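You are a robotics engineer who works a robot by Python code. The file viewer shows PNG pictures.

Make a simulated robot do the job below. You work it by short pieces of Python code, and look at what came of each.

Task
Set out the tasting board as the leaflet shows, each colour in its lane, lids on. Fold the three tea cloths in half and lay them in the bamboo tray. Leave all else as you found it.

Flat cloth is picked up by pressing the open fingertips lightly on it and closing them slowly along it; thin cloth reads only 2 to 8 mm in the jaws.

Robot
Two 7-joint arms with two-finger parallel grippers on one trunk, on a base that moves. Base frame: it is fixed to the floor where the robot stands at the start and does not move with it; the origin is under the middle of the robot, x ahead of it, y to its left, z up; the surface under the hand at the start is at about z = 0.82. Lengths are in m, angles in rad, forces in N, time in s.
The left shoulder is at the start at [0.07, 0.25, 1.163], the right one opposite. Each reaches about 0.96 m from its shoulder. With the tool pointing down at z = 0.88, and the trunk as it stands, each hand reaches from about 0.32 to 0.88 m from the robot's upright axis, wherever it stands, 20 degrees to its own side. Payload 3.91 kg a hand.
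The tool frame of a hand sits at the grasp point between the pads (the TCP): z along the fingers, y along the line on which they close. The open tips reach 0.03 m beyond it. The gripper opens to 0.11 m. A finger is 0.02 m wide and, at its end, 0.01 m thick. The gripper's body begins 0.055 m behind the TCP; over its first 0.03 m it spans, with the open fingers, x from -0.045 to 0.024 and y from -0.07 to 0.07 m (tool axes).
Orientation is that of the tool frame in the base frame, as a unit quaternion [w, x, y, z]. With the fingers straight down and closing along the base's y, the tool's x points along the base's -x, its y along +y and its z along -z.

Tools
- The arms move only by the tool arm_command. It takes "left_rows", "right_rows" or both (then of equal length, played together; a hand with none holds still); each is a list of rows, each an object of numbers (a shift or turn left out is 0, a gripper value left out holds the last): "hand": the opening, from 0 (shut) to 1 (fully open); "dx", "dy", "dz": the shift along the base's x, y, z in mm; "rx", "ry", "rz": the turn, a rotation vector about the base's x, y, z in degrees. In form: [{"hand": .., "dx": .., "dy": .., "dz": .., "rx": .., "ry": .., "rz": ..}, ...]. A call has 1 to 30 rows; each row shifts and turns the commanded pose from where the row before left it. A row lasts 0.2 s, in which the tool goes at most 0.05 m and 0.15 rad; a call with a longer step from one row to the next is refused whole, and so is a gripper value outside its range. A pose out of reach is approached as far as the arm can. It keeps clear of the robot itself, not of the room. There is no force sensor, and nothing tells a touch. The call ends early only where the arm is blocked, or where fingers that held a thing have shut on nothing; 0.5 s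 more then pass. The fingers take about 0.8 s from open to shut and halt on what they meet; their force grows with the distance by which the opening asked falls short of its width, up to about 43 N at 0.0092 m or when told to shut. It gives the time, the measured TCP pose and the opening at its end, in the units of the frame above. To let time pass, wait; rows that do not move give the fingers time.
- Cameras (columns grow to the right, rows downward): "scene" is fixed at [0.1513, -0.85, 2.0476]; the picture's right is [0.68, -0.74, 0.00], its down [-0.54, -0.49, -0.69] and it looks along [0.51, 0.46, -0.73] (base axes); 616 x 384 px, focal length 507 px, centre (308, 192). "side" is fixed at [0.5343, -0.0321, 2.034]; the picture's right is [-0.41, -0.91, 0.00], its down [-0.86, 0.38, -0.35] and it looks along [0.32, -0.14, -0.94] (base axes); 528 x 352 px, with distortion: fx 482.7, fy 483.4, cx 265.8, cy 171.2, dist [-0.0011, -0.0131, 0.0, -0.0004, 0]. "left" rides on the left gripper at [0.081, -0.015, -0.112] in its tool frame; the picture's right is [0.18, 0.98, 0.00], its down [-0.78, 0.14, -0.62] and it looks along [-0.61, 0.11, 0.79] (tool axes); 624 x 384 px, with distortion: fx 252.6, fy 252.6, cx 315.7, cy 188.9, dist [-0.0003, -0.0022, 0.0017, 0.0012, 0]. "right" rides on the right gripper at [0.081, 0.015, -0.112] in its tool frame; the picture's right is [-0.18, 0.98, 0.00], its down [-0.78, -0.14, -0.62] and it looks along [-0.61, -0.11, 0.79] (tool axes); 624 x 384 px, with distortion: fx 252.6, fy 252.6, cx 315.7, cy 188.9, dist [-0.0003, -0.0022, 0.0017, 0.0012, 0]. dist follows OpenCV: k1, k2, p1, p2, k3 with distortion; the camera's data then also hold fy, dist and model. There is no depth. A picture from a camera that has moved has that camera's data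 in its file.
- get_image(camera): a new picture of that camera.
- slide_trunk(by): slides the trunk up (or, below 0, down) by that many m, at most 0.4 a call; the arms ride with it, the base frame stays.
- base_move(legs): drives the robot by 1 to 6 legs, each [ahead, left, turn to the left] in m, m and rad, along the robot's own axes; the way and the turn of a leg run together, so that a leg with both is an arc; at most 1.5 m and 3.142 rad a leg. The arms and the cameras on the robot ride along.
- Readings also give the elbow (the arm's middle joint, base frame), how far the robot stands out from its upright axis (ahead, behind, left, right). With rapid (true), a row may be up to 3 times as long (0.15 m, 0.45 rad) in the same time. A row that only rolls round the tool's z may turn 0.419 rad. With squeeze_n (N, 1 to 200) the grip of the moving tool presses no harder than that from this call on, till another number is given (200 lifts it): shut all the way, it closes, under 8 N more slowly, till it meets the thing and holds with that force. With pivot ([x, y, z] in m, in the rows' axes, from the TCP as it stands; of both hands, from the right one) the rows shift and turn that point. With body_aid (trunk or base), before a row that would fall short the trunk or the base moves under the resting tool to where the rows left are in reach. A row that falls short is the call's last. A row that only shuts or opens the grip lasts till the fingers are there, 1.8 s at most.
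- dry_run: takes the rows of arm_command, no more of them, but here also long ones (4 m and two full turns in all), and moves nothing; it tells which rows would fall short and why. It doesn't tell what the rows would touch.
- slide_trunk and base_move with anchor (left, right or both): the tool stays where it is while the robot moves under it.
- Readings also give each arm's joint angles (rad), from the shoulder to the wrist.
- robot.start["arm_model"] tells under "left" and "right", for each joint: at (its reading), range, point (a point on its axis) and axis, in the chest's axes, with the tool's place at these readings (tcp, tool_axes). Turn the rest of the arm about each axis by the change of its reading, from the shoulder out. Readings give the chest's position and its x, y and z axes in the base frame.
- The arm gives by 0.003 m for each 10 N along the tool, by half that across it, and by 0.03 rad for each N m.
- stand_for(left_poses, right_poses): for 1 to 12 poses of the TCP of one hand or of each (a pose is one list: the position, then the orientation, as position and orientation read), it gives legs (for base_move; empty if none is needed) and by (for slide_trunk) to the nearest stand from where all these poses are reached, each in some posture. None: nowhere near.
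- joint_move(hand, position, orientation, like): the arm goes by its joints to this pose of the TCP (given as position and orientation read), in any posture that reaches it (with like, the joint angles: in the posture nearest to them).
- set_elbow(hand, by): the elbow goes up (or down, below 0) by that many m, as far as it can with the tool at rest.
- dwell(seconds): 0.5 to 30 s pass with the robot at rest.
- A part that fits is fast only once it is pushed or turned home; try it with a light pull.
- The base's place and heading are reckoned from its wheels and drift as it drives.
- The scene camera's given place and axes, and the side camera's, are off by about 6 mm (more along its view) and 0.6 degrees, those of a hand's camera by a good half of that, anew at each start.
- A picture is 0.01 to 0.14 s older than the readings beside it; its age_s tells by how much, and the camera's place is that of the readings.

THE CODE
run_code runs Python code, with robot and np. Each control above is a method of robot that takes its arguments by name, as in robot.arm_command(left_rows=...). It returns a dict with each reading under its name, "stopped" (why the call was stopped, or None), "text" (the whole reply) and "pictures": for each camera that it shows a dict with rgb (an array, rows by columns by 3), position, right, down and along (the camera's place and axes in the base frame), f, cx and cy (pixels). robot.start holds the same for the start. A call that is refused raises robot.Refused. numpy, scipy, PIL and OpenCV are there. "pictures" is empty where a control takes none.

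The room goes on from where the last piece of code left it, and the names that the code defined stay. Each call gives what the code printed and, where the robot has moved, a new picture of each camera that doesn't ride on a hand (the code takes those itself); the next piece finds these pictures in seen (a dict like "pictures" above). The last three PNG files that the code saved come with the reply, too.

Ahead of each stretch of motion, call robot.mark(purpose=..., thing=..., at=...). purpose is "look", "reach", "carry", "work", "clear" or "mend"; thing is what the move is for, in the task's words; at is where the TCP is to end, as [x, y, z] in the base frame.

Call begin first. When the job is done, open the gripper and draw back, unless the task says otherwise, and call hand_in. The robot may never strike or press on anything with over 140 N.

Request:
begin()

```text
The code runs in /workdir/runs/start0.
clock: 0.0
left_position: [0.6367, 0.0172, 0.9965]
left_orientation: [0.0, 0.0, 1.0, -0.003]
left_width: 0.1099
left_joint angles: [2.023, 0.168, -2.189, 1.429, -1.005, 1.154, -2.143]
left_elbow: [0.4319, 0.301, 1.3261]
right_position: [0.4353, -0.3823, 0.9873]
right_orientation: [0.004, 0.001, 1.0, 0.003]
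right_width: 0.1099
right_joint angles: [1.072, 1.349, -0.967, 2.208, -1.592, 1.716, -2.316]
right_elbow: [0.1671, -0.6371, 1.123]
trunk travel left (down, up): [-0.598, 0.342]
robot x, y, heading: [0.001, 0.0003, -0.0]
stands out: [0.69, 0.29, 0.38, 0.72]
chest position: [0.0042, -0.0018, 1.1625]
chest axes: [[1.0, 0.0, -0.0036], [0.0, 1.0, 0.0016], [0.0036, -0.0016, 1.0]]
at 0 s; pictures: scene, side
```

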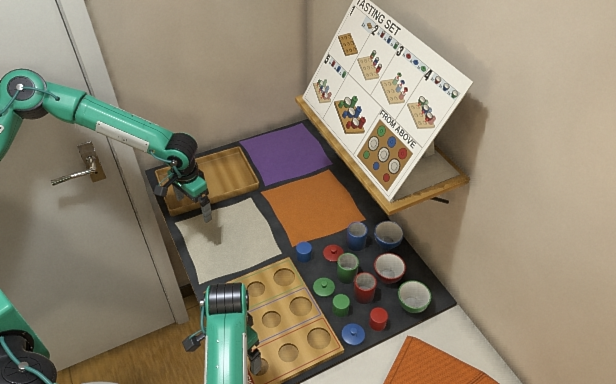

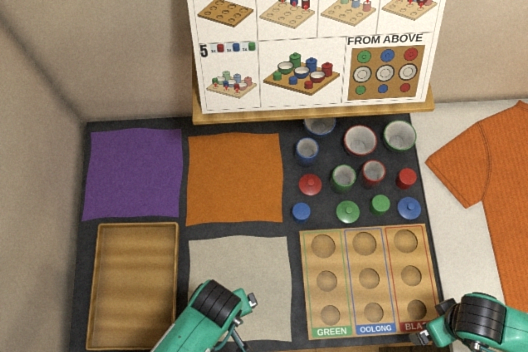

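```python
from PIL import Image
import cv2, json
print(robot.start.keys())
P={}
for c in ['scene','side','left','right']:
    r=robot.get_image(camera=c)
    p=r['pictures'][c]; P[c]=p
    print(c,{k:v for k,v in p.items() if k!='rgb'})
def sv(a,name,s=2,crop=None):
    if crop: a=a[crop[1]:crop[3],crop[0]:crop[2]]
    Image.fromarray(a).resize((int(a.shape[1]*s),int(a.shape[0]*s)),Image.LANCZOS).save(name)
sv(P['scene']['rgb'],'scene.png',3)
sv(P['side']['rgb'],'side.png',3)
sv(np.vstack([P['left']['rgb'],P['right']['rgb']]),'hands.png',2)
print(robot.start['arm_model'])
```

```text
dict_keys(['stopped', 'text', 'clock', 'left_position', 'left_orientation', 'left_width', 'left_joint angles', 'left_elbow', 'right_position', 'right_orientation', 'right_width', 'right_joint angles', 'right_elbow', 'trunk travel left (down, up)', 'robot x, y, heading', 'stands out', 'chest position', 'chest axes', 'pictures', 'arm_model'])
scene {'position': array([ 0.1513, -0.85  ,  2.0476]), 'right': array([ 0.6758, -0.7371,  0.    ]), 'down': array([-0.5362, -0.4916, -0.6862]), 'along': array([ 0.5058,  0.4637, -0.7274]), 'f': 506.9, 'cx': 308.0, 'cy': 192.0, 'age_s': 0.055}
side {'position': array([ 0.5343, -0.0321,  2.034 ]), 'right': array([-0.4065, -0.9137,  0.    ]), 'down': array([-0.8555,  0.3806, -0.3511]), 'along': array([ 0.3208, -0.1427, -0.9363]), 'f': 482.7, 'cx': 265.8, 'cy': 171.2, 'fy': 483.4, 'dist': array([-0.0011, -0.0131,  0.    , -0.0004,  0.    ]), 'model': 'radial', 'age_s': 0.044}
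left {'position': array([0.5565, 0.0038, 1.1082]), 'right': array([-0.1779,  0.9841, -0.0062]), 'down': array([0.7755, 0.1441, 0.6147]), 'along': array([ 0.6057,  0.1046, -0.7888]), 'f': 252.6, 'cx': 315.7, 'cy': 188.9, 'fy': 252.6, 'dist': array([-0.0003, -0.0022,  0.0017,  0.0012,  0.    ]), 'model': 'radial', 'age_s': 0.022}
right {'position': array([ 0.3531, -0.3683,  1.0998]), 'right': array([0.1793, 0.9837, 0.0078]), 'down': array([ 0.771 , -0.1455,  0.62  ]), 'along': array([ 0.6111, -0.1052, -0.7845]), 'f': 252.6, 'cx': 315.7, 'cy': 188.9, 'fy': 252.6, 'dist': array([-0.0003, -0.0022,  0.0017,  0.0012,  0.    ]), 'model': 'radial', 'age_s': 0.03}
{'left': {'at': [2.02284, 0.16738, -2.18812, 1.42925, -1.00444, 1.15436, -2.14309], 'range': [[-1.15192, 2.96706], [-0.40143, 2.56563], [-2.56563, 2.56563], [0.03491, 2.51327], [-2.86234, 2.86234], [-2.00713, 2.00713], [-3.00197, 3.00197]], 'point': [[0.0658, 0.1762, 0.0003], [0.0658, 0.2518, 0.0002], [0.172, 0.2719, 0.0522], [0.4275, 0.3026, 0.1645], [0.5029, 0.2167, 0.1278], [0.6281, 0.0221, 0.029], [0.6286, 0.0216, -0.026]], 'axis': [[0.0, -1.0, 0.0016], [-0.4401, 0.0014, 0.8979], [-0.8854, -0.1673, -0.4337], [0.2723, 0.5695, -0.7756], [-0.4978, 0.7732, 0.3929], [0.841, 0.5411, 0.0008], [-0.0075, 0.0102, 0.9999]], 'slides': [False, False, False, False, False, False, False], 'tcp': [0.6296, 0.0202, -0.161], 'tool_axes': [[-1.0, 0.0005, -0.0075], [0.0005, 0.9999, -0.0102], [0.0075, -0.0102, -0.9999]]}, 'right': {'at': [1.07233, 1.34896, -0.96691, 2.20802, -1.59244, 1.71583, -2.3157], 'range': [[-1.15192, 2.96706], [-0.40143, 2.56563], [-2.56563, 2.56563], [0.03491, 2.51327], [-2.86234, 2.86234], [-2.00713, 2.00713], [-3.00197, 3.00197]], 'point': [[0.0658, -0.1726, 0.0008], [0.0658, -0.2482, 0.001], [0.089, -0.3653, -0.0114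], [0.1628, -0.6348, -0.0379], [0.2568, -0.5624, -0.0196], [0.4252, -0.3797, 0.0197], [0.426, -0.3795, -0.0353]], 'axis': [[0.0, -1.0, 0.0016], [-0.4749, -0.0014, -0.88], [0.1936, -0.9757, -0.103], [-0.0966, -0.1234, 0.9876], [0.6695, 0.7262, 0.1562], [-0.7343, 0.6788, -0.0088], [0.0145, 0.0027, -0.9999]], 'slides': [False, False, False, False, False, False, False], 'tcp': [0.428, -0.3791, -0.1703], 'tool_axes': [[-0.9999, 0.0013, -0.0145], [0.0013, 1.0, 0.0027], [0.0145, 0.0027, -0.9999]]}}
at 0 s; pictures: scene.png, side.png, hands.png
```

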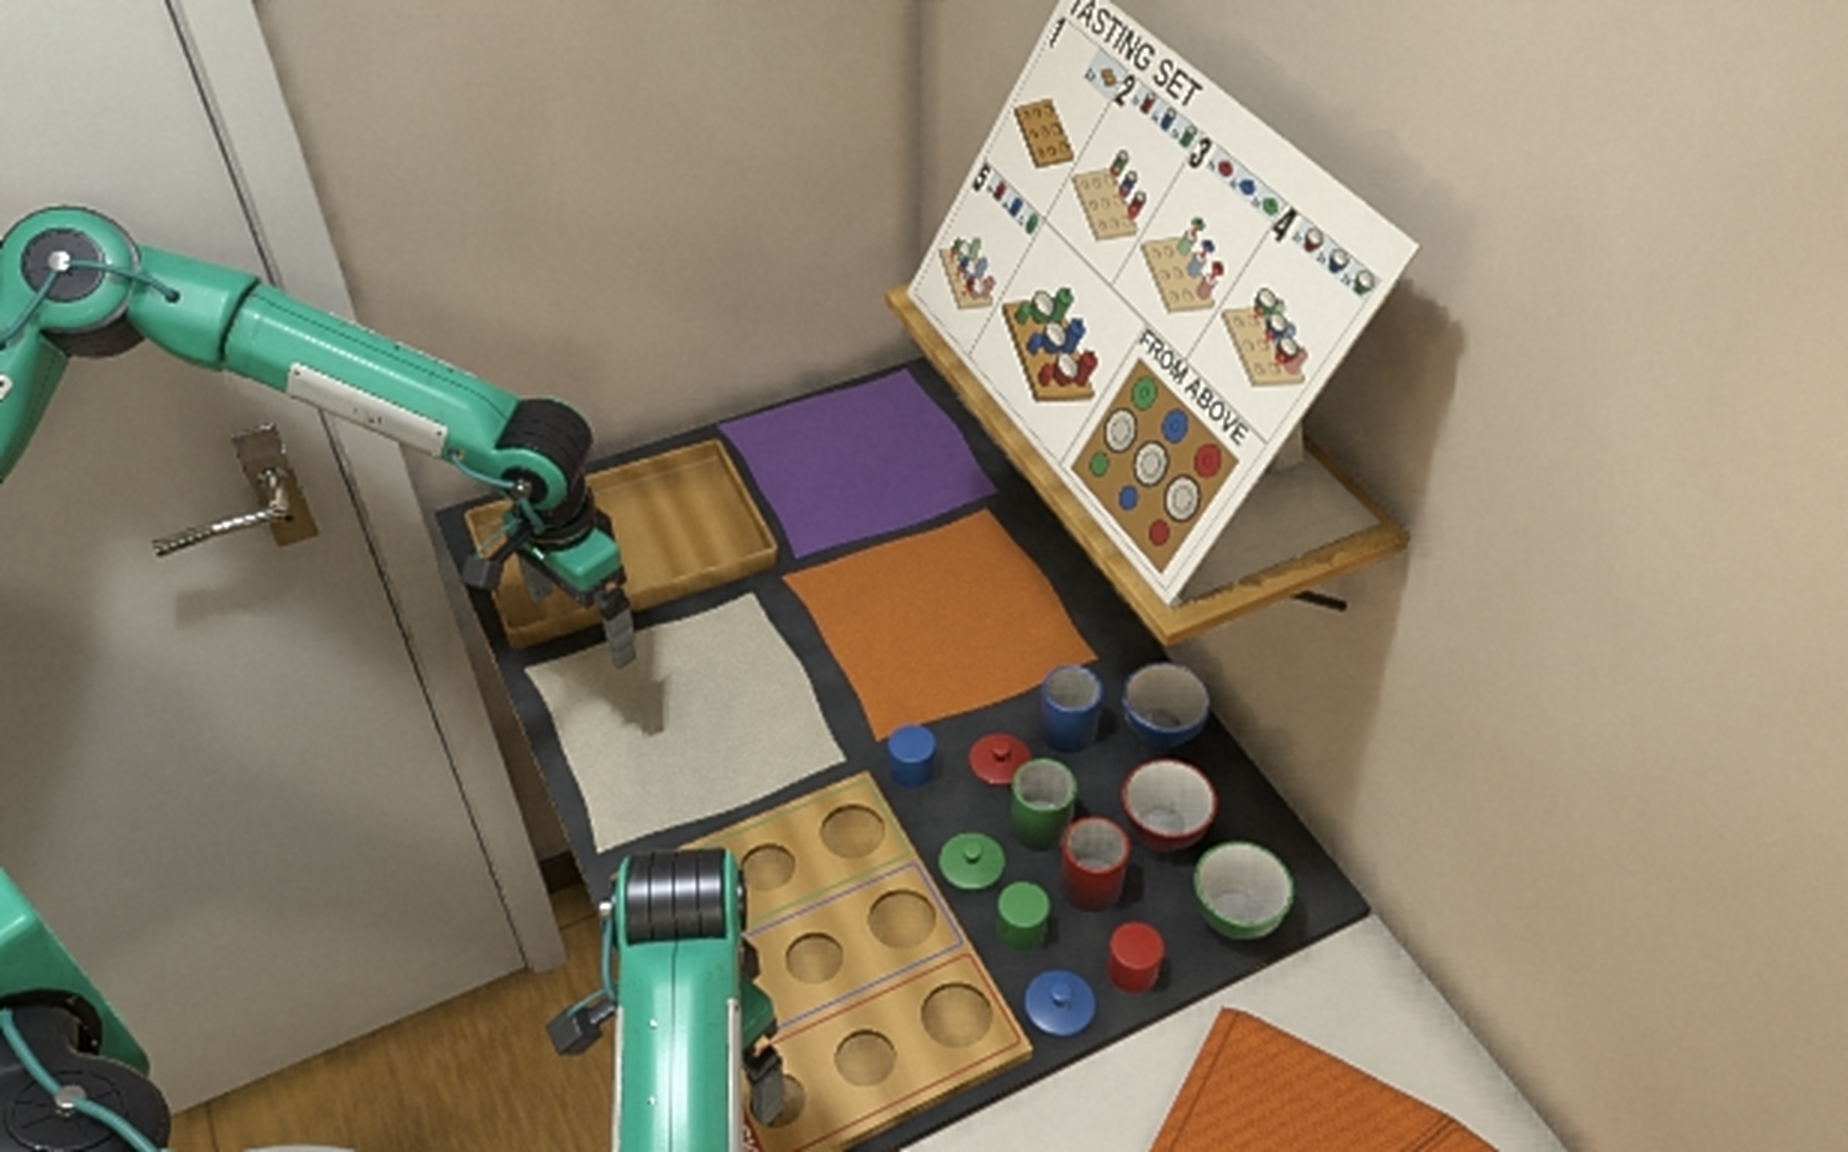

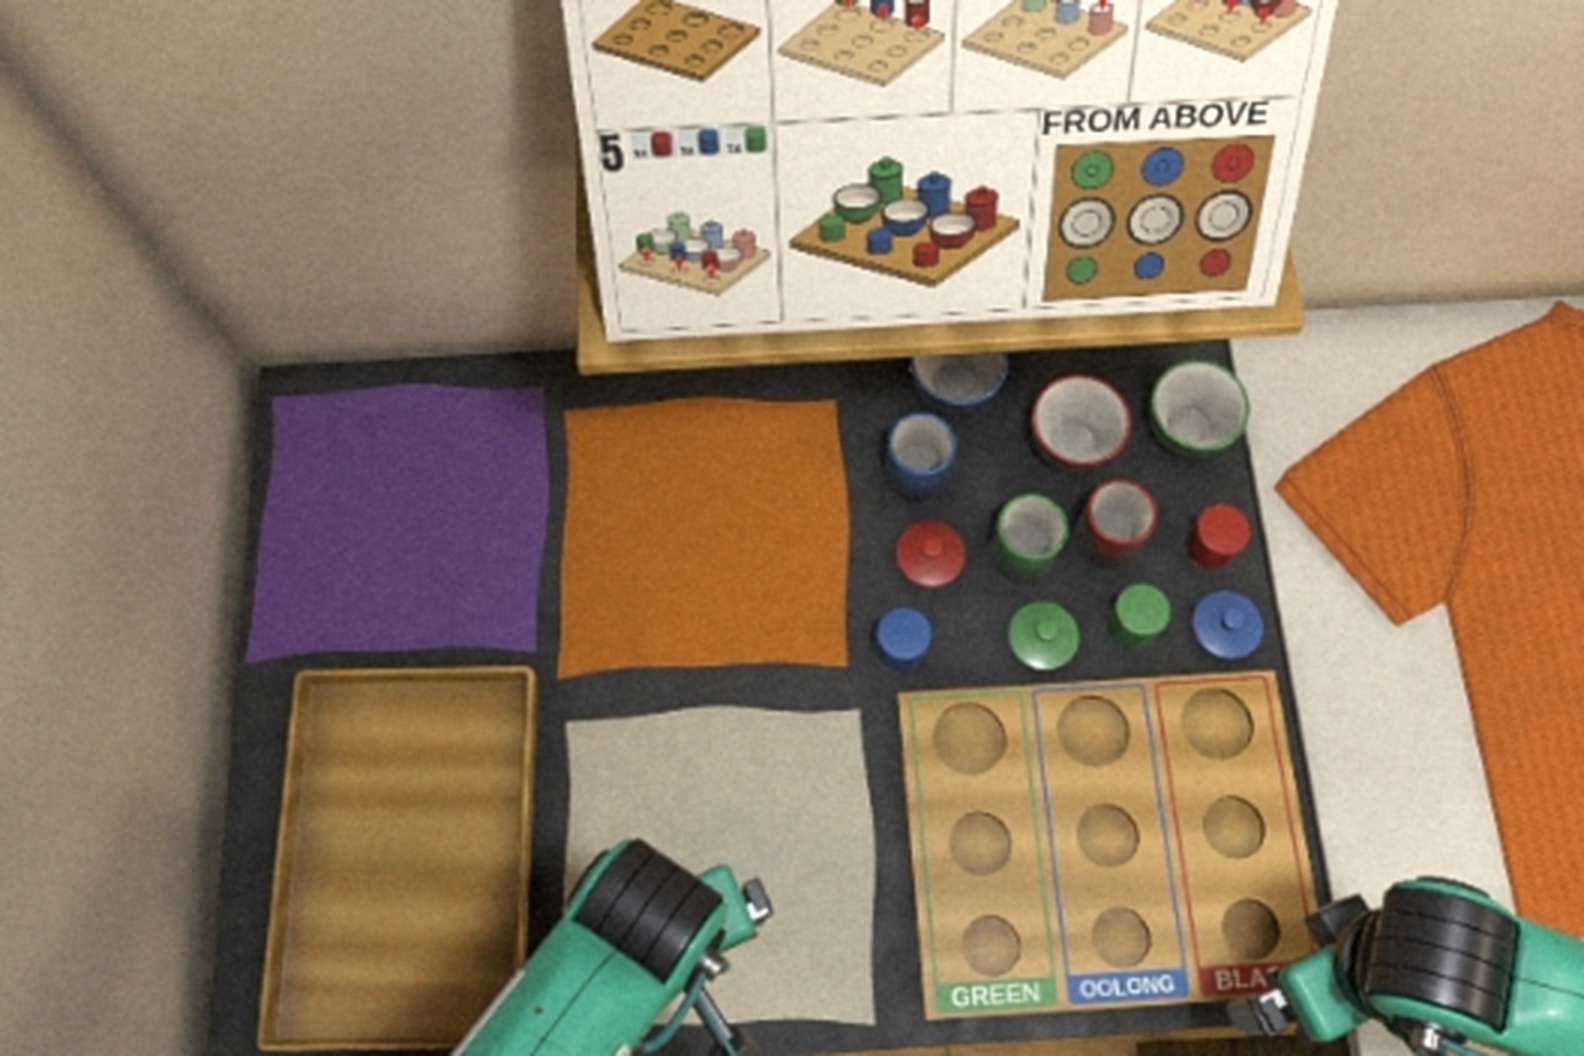

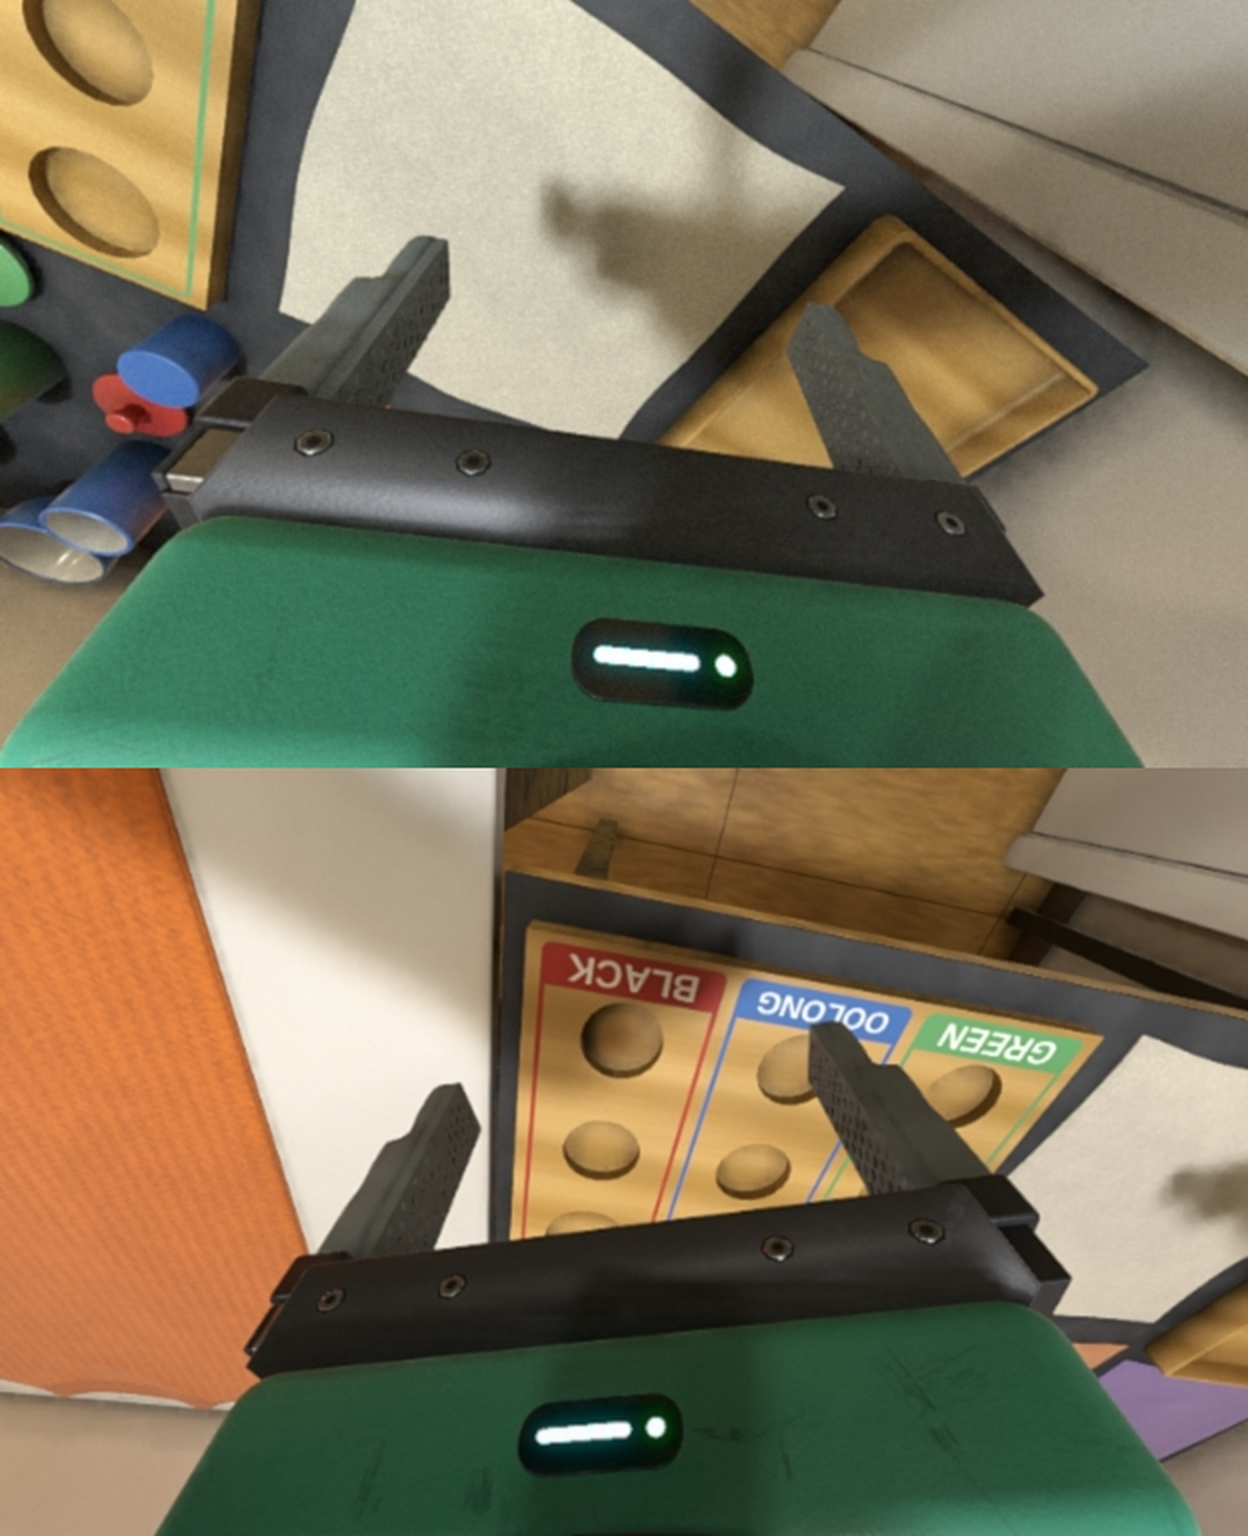

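```python
def avg(c,n=10):
    acc=[]
    for i in range(n):
        p=robot.get_image(camera=c)['pictures'][c]; acc.append(p['rgb'].astype(np.float32))
    p=dict(p); p['rgb']=np.clip(np.mean(acc,0),0,255).round().astype(np.uint8); return p
for c in ['scene','side','left','right']: P[c]=avg(c,12)
P0=dict(P)
src=np.float32([[1071,-15],[1418,246],[1167,602],[908,290]])/3
dst=np.float32([[0,0],[1500,0],[1500,1050],[0,1050]])
H=cv2.getPerspectiveTransform(src,dst)
Image.fromarray(cv2.warpPerspective(P['scene']['rgb'],H,(1500,1050),flags=cv2.INTER_LANCZOS4)).save('leaf.png')
sv(P['side']['rgb'],'leaf2.png',6,(180,0,450,125))
sv(P['side']['rgb'],'obj.png',7,(280,105,450,235))
print(robot.dwell.__doc__)
```

```text
None
at 0 s; pictures: leaf.png, leaf2.png, obj.png
```

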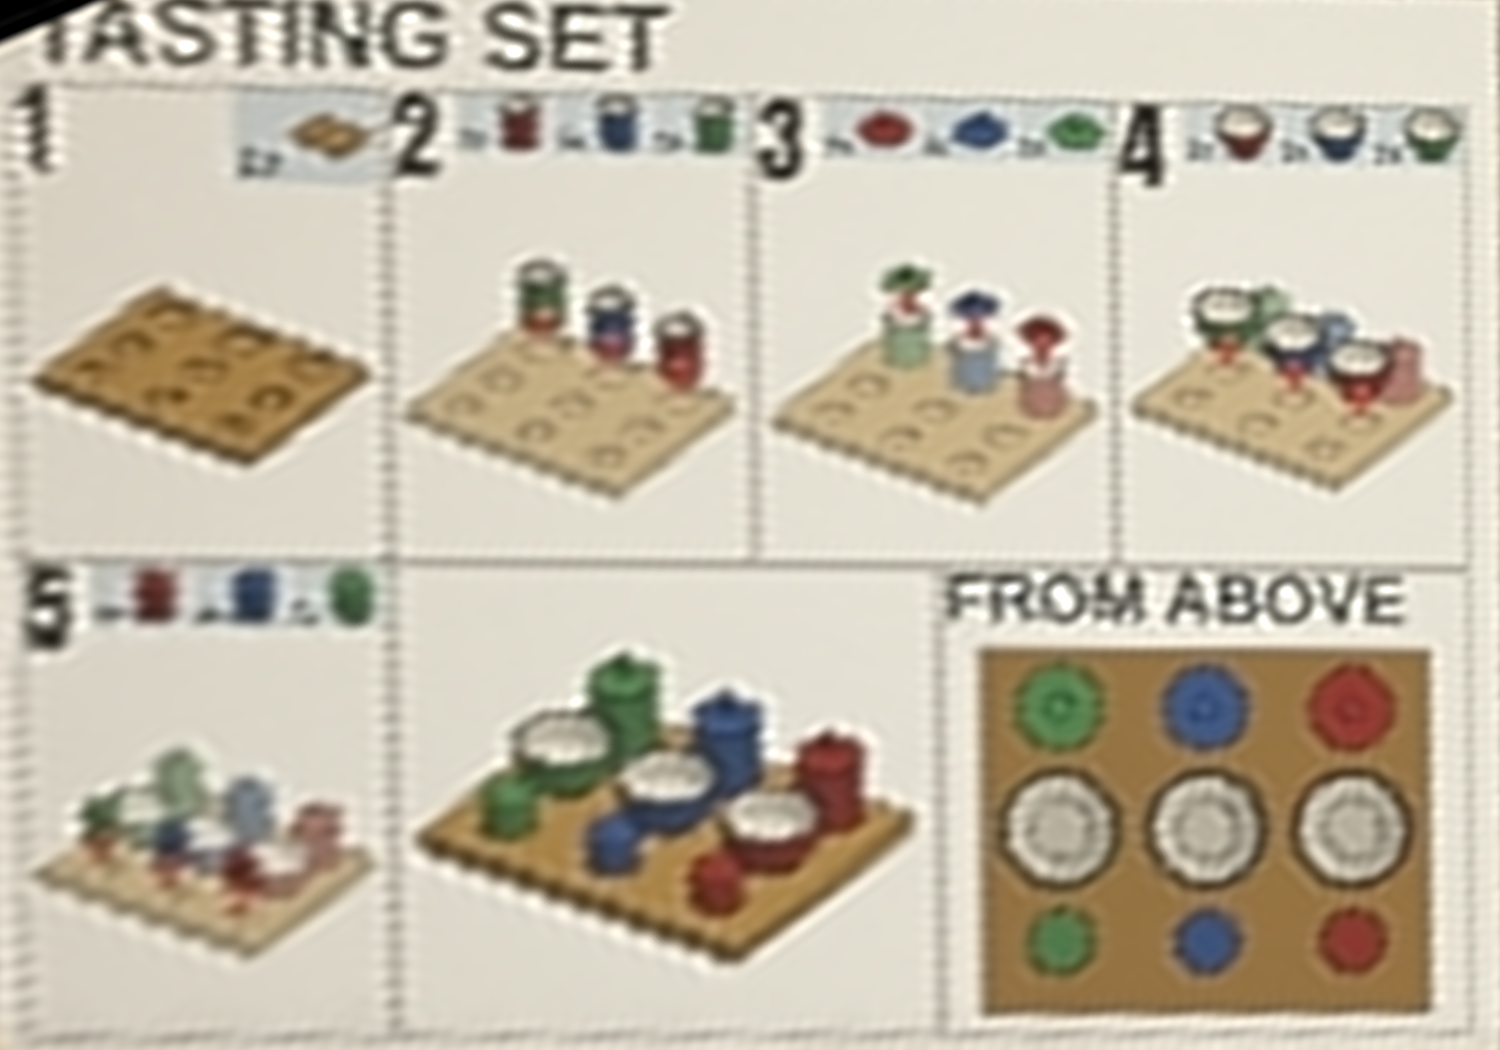

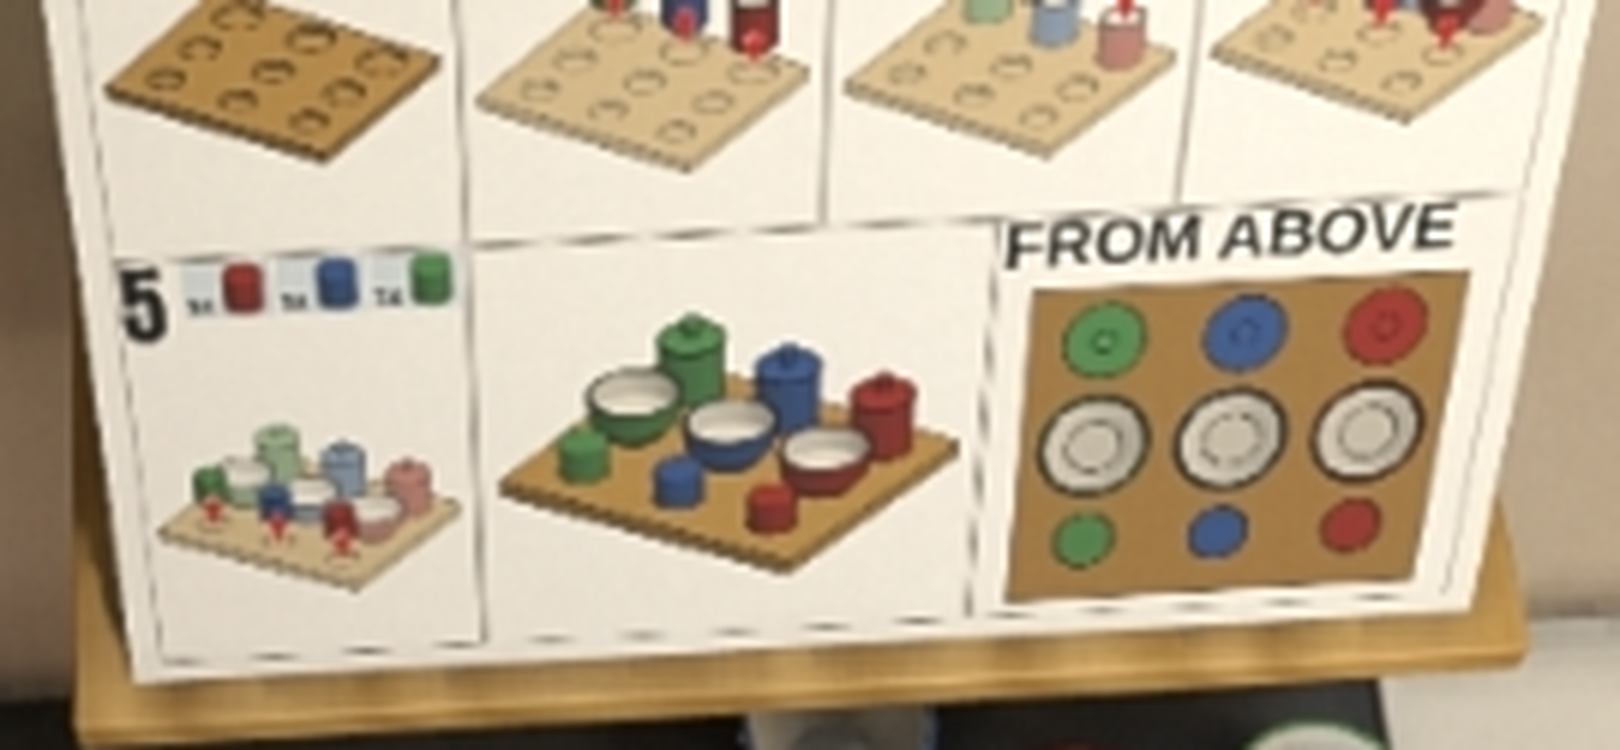

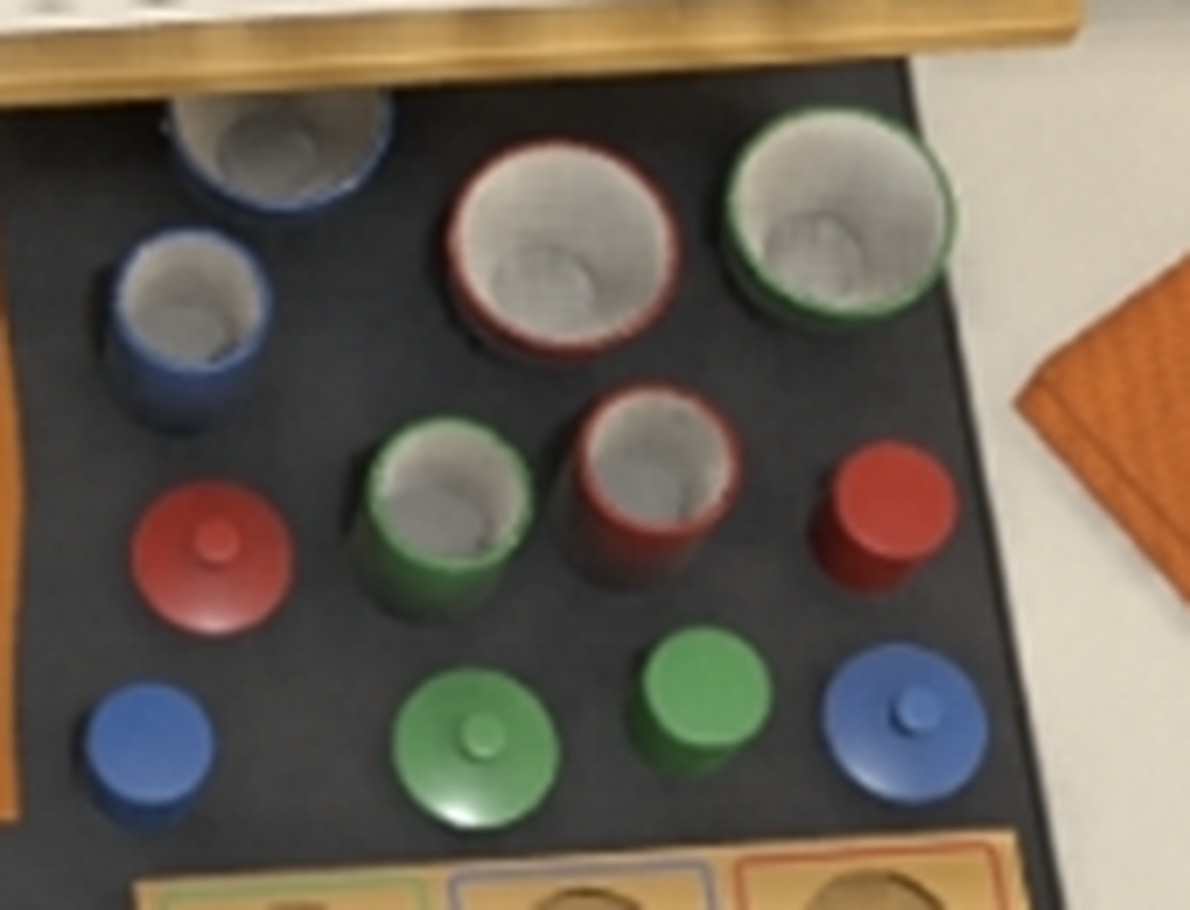

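```python
from scipy.spatial.transform import Rotation as Rot
from scipy.optimize import least_squares
def Kd(p):
    K=np.array([[p['f'],0,p['cx']],[0,p.get('fy',p['f']),p['cy']],[0,0,1.]])
    return K,np.array(p.get('dist',np.zeros(5)),float)
def RC(p):
    R=np.array([p['right'],p['down'],p['along']],float); u,s,vt=np.linalg.svd(R); return u@vt,np.array(p['position'],float)
def proj(p,X):
    R,C=RC(p);K,d=Kd(p);X=np.atleast_2d(np.array(X,float))
    Y=(X-C)@R.T; x=Y[:,0]/Y[:,2]; y=Y[:,1]/Y[:,2]; r2=x*x+y*y
    k=1+d[0]*r2+d[1]*r2*r2
    xd=x*k+2*d[2]*x*y+d[3]*(r2+2*x*x); yd=y*k+d[2]*(r2+2*y*y)+2*d[3]*x*y
    return np.c_[K[0,0]*xd+K[0,2],K[1,1]*yd+K[1,2]]
def ray(p,uv):
    R,C=RC(p);K,d=Kd(p)
    n=cv2.undistortPoints(np.array(uv,float).reshape(-1,1,2),K,d).reshape(-1,2)
    D=np.c_[n,np.ones(len(n))]@R
    return C,D/np.linalg.norm(D,axis=1)[:,None]
def onz(p,uv,z):
    C,D=ray(p,uv); return C+D*((z-C[2])/D[:,2])[:,None]
def tri(obs):
    A=np.zeros((3,3));b=np.zeros(3)
    for p,uv in obs:
        C,D=ray(p,uv);D=D[0];M=np.eye(3)-np.outer(D,D);A+=M;b+=M@C
    X=np.linalg.solve(A,b)
    return X,[np.round(proj(p,X)[0]-uv,1) for p,uv in obs]
np.set_printoptions(precision=4,suppress=True,linewidth=160)
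def s3(u,v,s=3): return np.array([(u+.5)/s-.5,(v+.5)/s-.5])
pts={'board_FL':(s3(866,772),s3(898,693)),'board_FR':(s3(1031,1050),s3(1273,671)),
'purple_FL':(s3(906,368),s3(274,397)),'purple_NL':(s3(719,424),s3(246,662)),'purple_NR':(s3(797,557),s3(536,650)),'purple_FR':(s3(998,492),s3(543,388)),
'or_NL':(s3(782,577),s3(558,678)),'or_FL':(s3(988,509),s3(565,411)),'or_FR':(s3(1097,659),s3(835,401)),'or_NR':(s3(877,741),s3(848,666)),
'wh_FL':(s3(752,593),s3(566,722)),'wh_FR':(s3(845,761),s3(860,710)),'wh_NR':(s3(598,853),s3(874,1024)),
'shelf_R':(s3(1168,636),s3(1303,325)),'shelf_L':(s3(886,292),s3(578,365)),
'leaf_BL':(s3(908,290),s3(608,340)),'leaf_BR':(s3(1167,602),s3(1276,303)),
'tray_FL':(s3(718,441),s3(298,673)),'tray_FR':(s3(776,548),s3(534,670)),
'tinB':(s3(911,745),s3(904,633)),'tinG':(s3(1023,903),s3(1142,610)),'tinR':(s3(1137,944),s3(1222,529)),
'knobR':(s3(1002,748),s3(932,546)),'knobG':(s3(973,848),s3(1046,629)),'knobB':(s3(1061,991),s3(1232,619)),
'cupB':(s3(1072,688),s3(922,443)),'cupG':(s3(1043,783),s3(1032,527)),'cupR':(s3(1096,843),s3(1122,511)),
'bowlR':(s3(1169,799),s3(1080,420)),'bowlG':(s3(1244,883),s3(1199,407)),
}
for k,(a,b) in pts.items():
    X,e=tri([(P['scene'],a),(P['side'],b)]); print(k,X,e)
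```

```text
board_FL [ 0.7571 -0.2219  0.8526] [array([ 1.2, -0.6]), array([0. , 1.5])]
board_FR [ 0.6475 -0.5198  0.8462] [array([ 1.1, -0.6]), array([0. , 1.3])]
purple_FL [1.2346 0.1737 0.8484] [array([ 0.3, -0.2]), array([0. , 0.5])]
purple_NL [1.007  0.2671 0.8475] [array([ 0.5, -0.3]), array([-0. ,  0.8])]
purple_NR [0.9177 0.0406 0.8447] [array([ 0.8, -0.4]), array([-0. ,  1.1])]
purple_FR [ 1.1489 -0.0511  0.8397] [array([ 0.3, -0.2]), array([0. , 0.5])]
or_NL [0.8875 0.0325 0.8423] [array([ 0.9, -0.5]), array([-0. ,  1.3])]
or_FL [ 1.1193 -0.0613  0.8402] [array([ 0.3, -0.2]), array([0. , 0.4])]
or_FR [ 1.0305 -0.2893  0.8356] [array([ 0.4, -0.3]), array([-0. ,  0.6])]
or_NR [ 0.7987 -0.1958  0.8378] [array([ 1. , -0.5]), array([-0. ,  1.3])]
wh_FL [0.8498 0.0398 0.8413] [array([ 1. , -0.5]), array([-0. ,  1.4])]
wh_FR [ 0.7602 -0.1892  0.837 ] [array([ 1. , -0.5]), array([-0. ,  1.4])]
wh_NR [ 0.5292 -0.0944  0.837 ] [array([ 1.5, -0.5]), array([0., 2.])]
shelf_R [ 0.7971 -0.4946  1.2275] [array([ 0.3, -0.2]), array([-0. ,  0.4])]
shelf_L [ 0.9516 -0.0699  1.2349] [array([ 0.2, -0.2]), array([0. , 0.4])]
leaf_BL [ 0.9553 -0.0925  1.2456] [array([-0.,  0.]), array([-0. , -0.1])]
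leaf_BR [ 0.8132 -0.4801  1.2399] [array([ 0.3, -0.2]), array([-0. ,  0.4])]
tray_FL [0.9712 0.2253 0.8691] [array([ 0.7, -0.3]), array([-0.1,  1.1])]
tray_FR [0.8935 0.0462 0.8729] [array([ 0.7, -0.3]), array([-0.,  1.])]
tinB [ 0.7965 -0.2443  0.877 ] [array([ 1. , -0.5]), array([-0. ,  1.4])]
tinG [ 0.735  -0.4345  0.8769] [array([ 0.7, -0.4]), array([0. , 0.9])]
tinR [ 0.7711 -0.5323  0.8749] [array([ 0.6, -0.3]), array([-0. ,  0.7])]
knobR [ 0.8613 -0.303   0.8606] [array([ 0.7, -0.4]), array([-0. ,  0.9])]
knobG [ 0.7558 -0.3581  0.8617] [array([ 0.7, -0.4]), array([0. , 0.8])]
knobB [ 0.7005 -0.507   0.8574] [array([ 0.7, -0.4]), array([0. , 0.8])]
cupB [ 0.9362 -0.3257  0.9036] [array([ 0.6, -0.4]), array([-0. ,  0.8])]
cupG [ 0.8308 -0.3764  0.9034] [array([ 0.6, -0.4]), array([-0. ,  0.8])]
cupR [ 0.8131 -0.452   0.902 ] [array([ 0.7, -0.4]), array([-0. ,  0.8])]
bowlR [ 0.907  -0.4657  0.8841] [array([ 0.6, -0.4]), array([-0. ,  0.8])]
bowlG [ 0.8774 -0.5675  0.8837] [array([ 0.1, -0.1]), array([-0. ,  0.1])]
at 0 s; pictures: none, as the robot has not moved
```

```python
from PIL import ImageDraw
def zoom(p,crop,s,name=None,grid=10,marks=None,gamma=1.0):
    a=p['rgb'] if isinstance(p,dict) else p
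    x0,y0,x1,y1=crop
    a=a[y0:y1,x0:x1]
    if gamma!=1: a=(255*(a/255.)**gamma).astype(np.uint8)
    im=Image.fromarray(a).resize(((x1-x0)*s,(y1-y0)*s),Image.BICUBIC)
    d=ImageDraw.Draw(im)
    if grid:
        for x in range((x0//grid+1)*grid,x1,grid):
            X=(x-x0+.5)*s; d.line([X,0,X,8],fill=(255,255,0)); d.text((X+2,8),str(x),fill=(255,255,0))
        for y in range((y0//grid+1)*grid,y1,grid):
            Y=(y-y0+.5)*s; d.line([0,Y,8,Y],fill=(255,255,0)); d.text((10,Y-5),str(y),fill=(255,255,0))
    if marks is not None:
        for m in marks:
            col=(255,0,255)
            if isinstance(m,tuple): m,col=m
            for u,v in np.atleast_2d(m):
                X=(u-x0+.5)*s;Y=(v-y0+.5)*s; d.ellipse([X-1.2,Y-1.2,X+1.2,Y+1.2],fill=col)
    if name: im.save(name)
    return im
zoom(P['scene'],(230,200,470,384),7,'a.png')
zoom(P['right'],(230,30,624,260),4,'b.png',grid=20)
zoom(P['left'],(0,0,624,300),3,'c.png',grid=20)
```

```text
at 0 s; pictures: a.png, b.png, c.png
```

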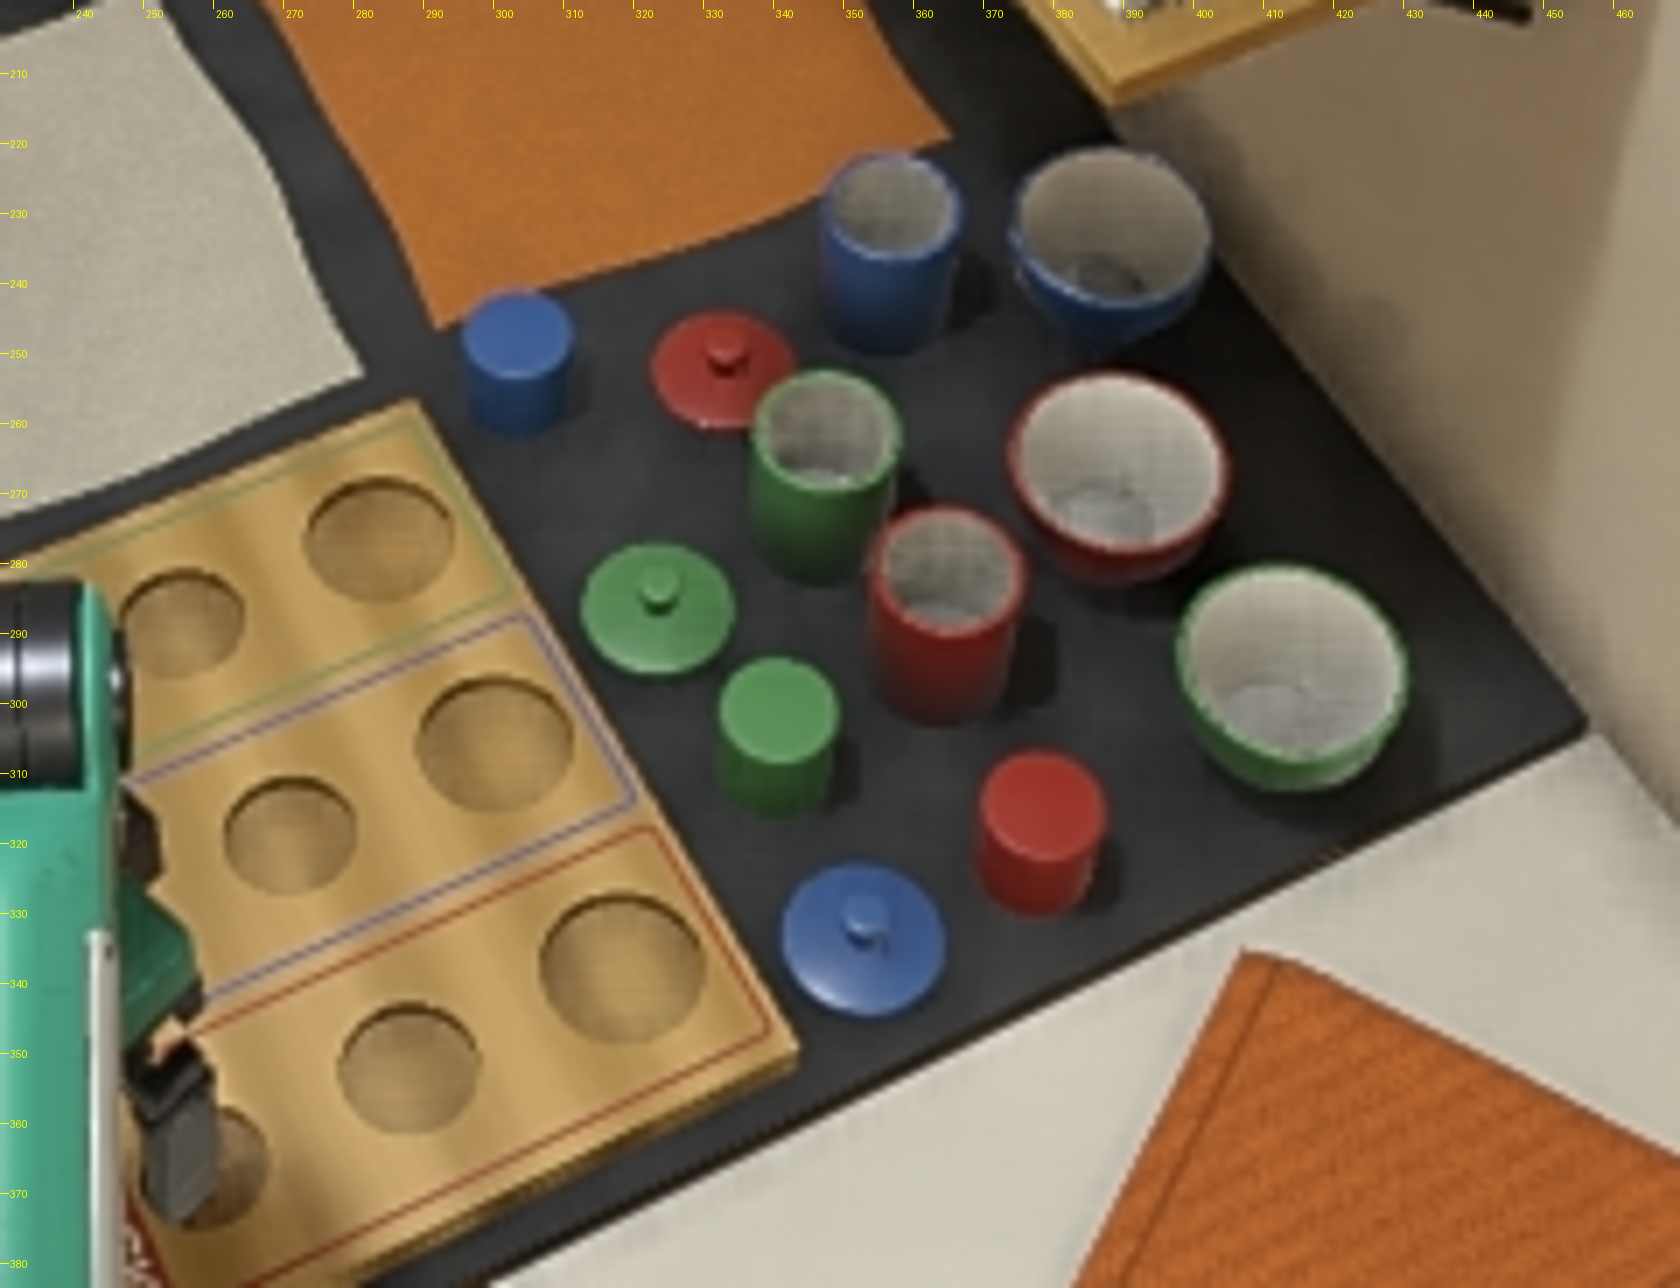

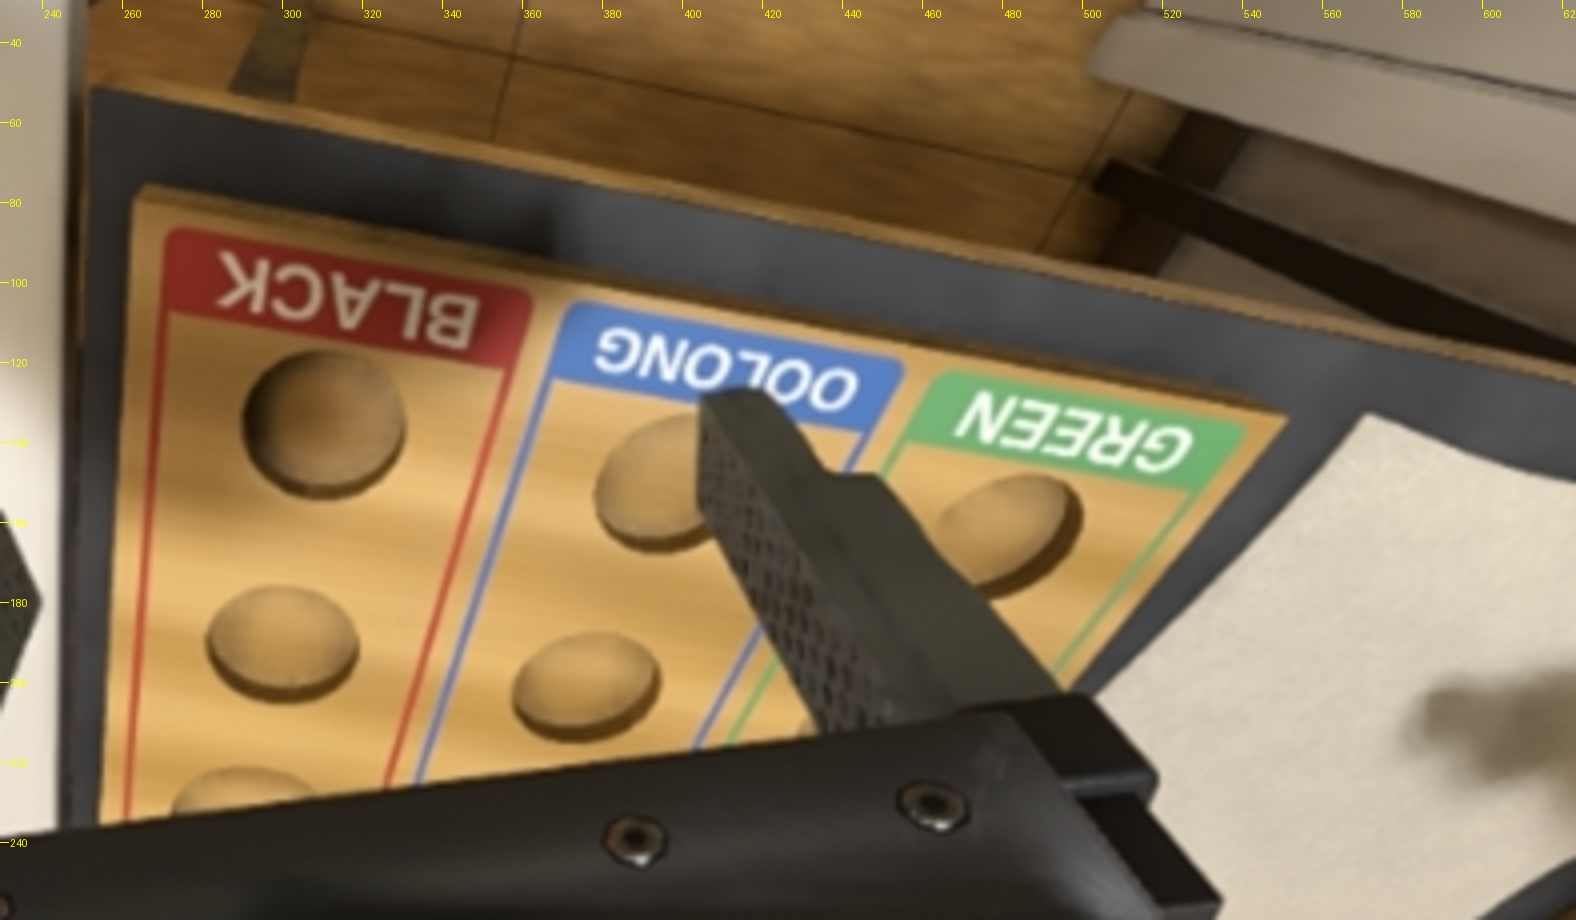

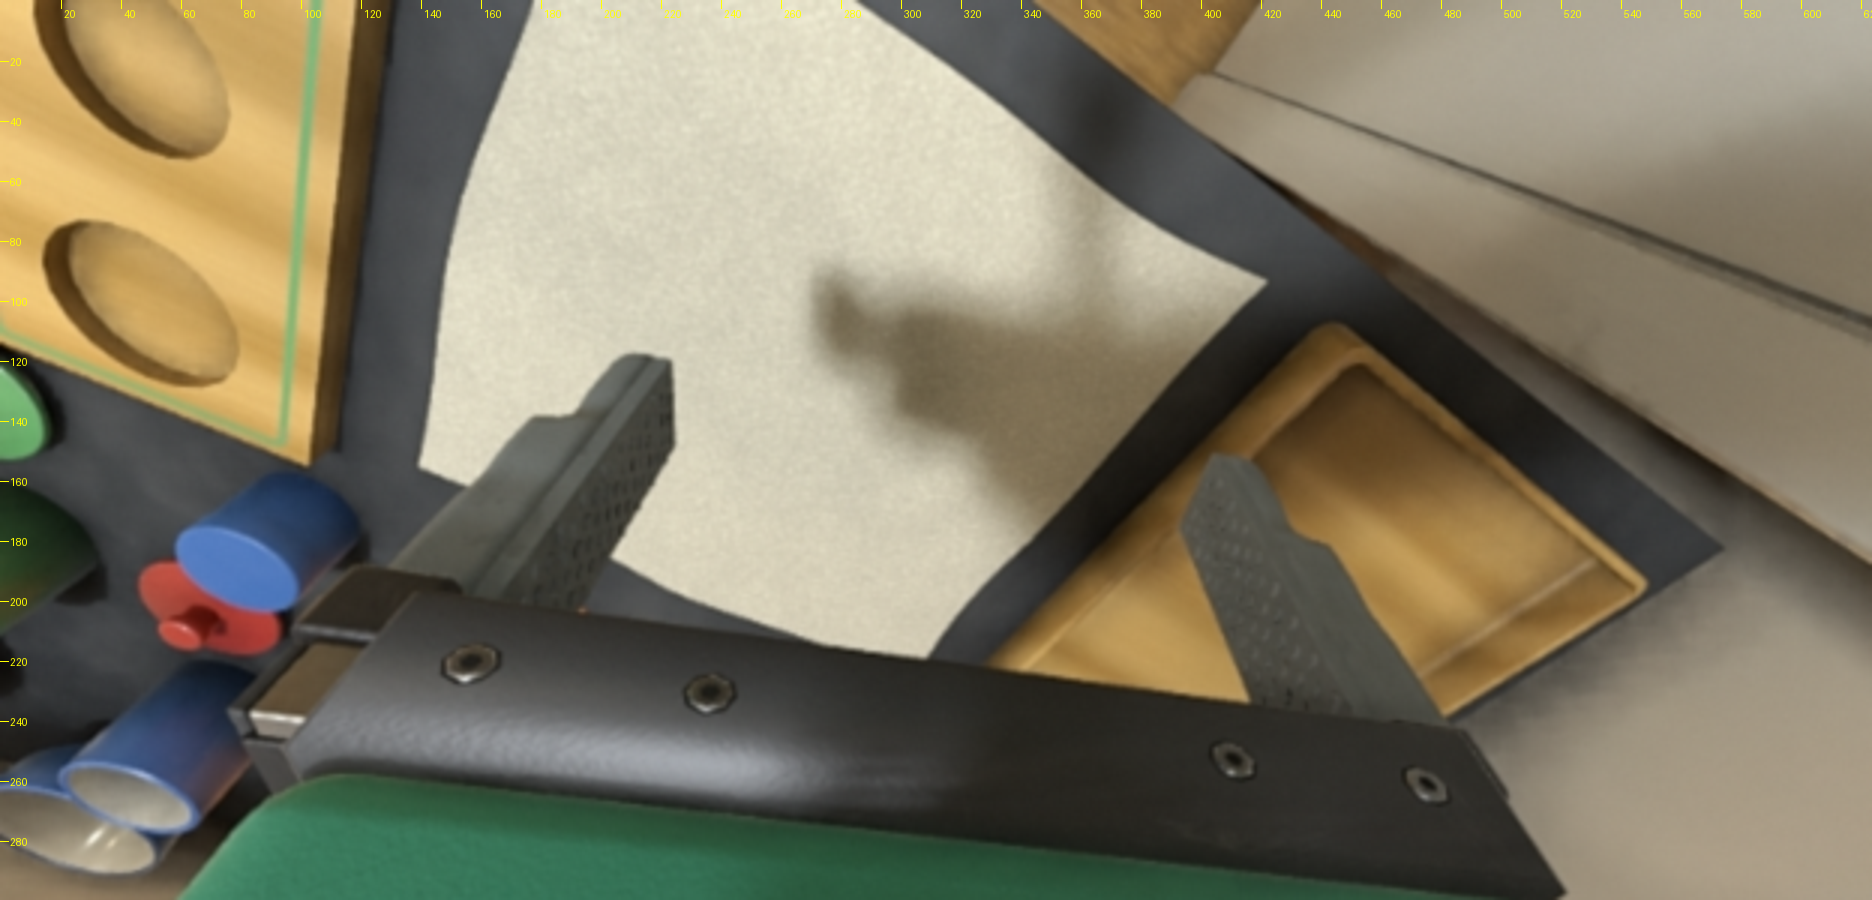

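```python
zoom(P['side'],(280,210,460,352),9,'a.png')
zoom(P['side'],(60,110,300,352),6,'b.png')
zoom(P['scene'],(135,110,380,300),7,'c.png')
```

```text
at 0 s; pictures: a.png, b.png, c.png
```

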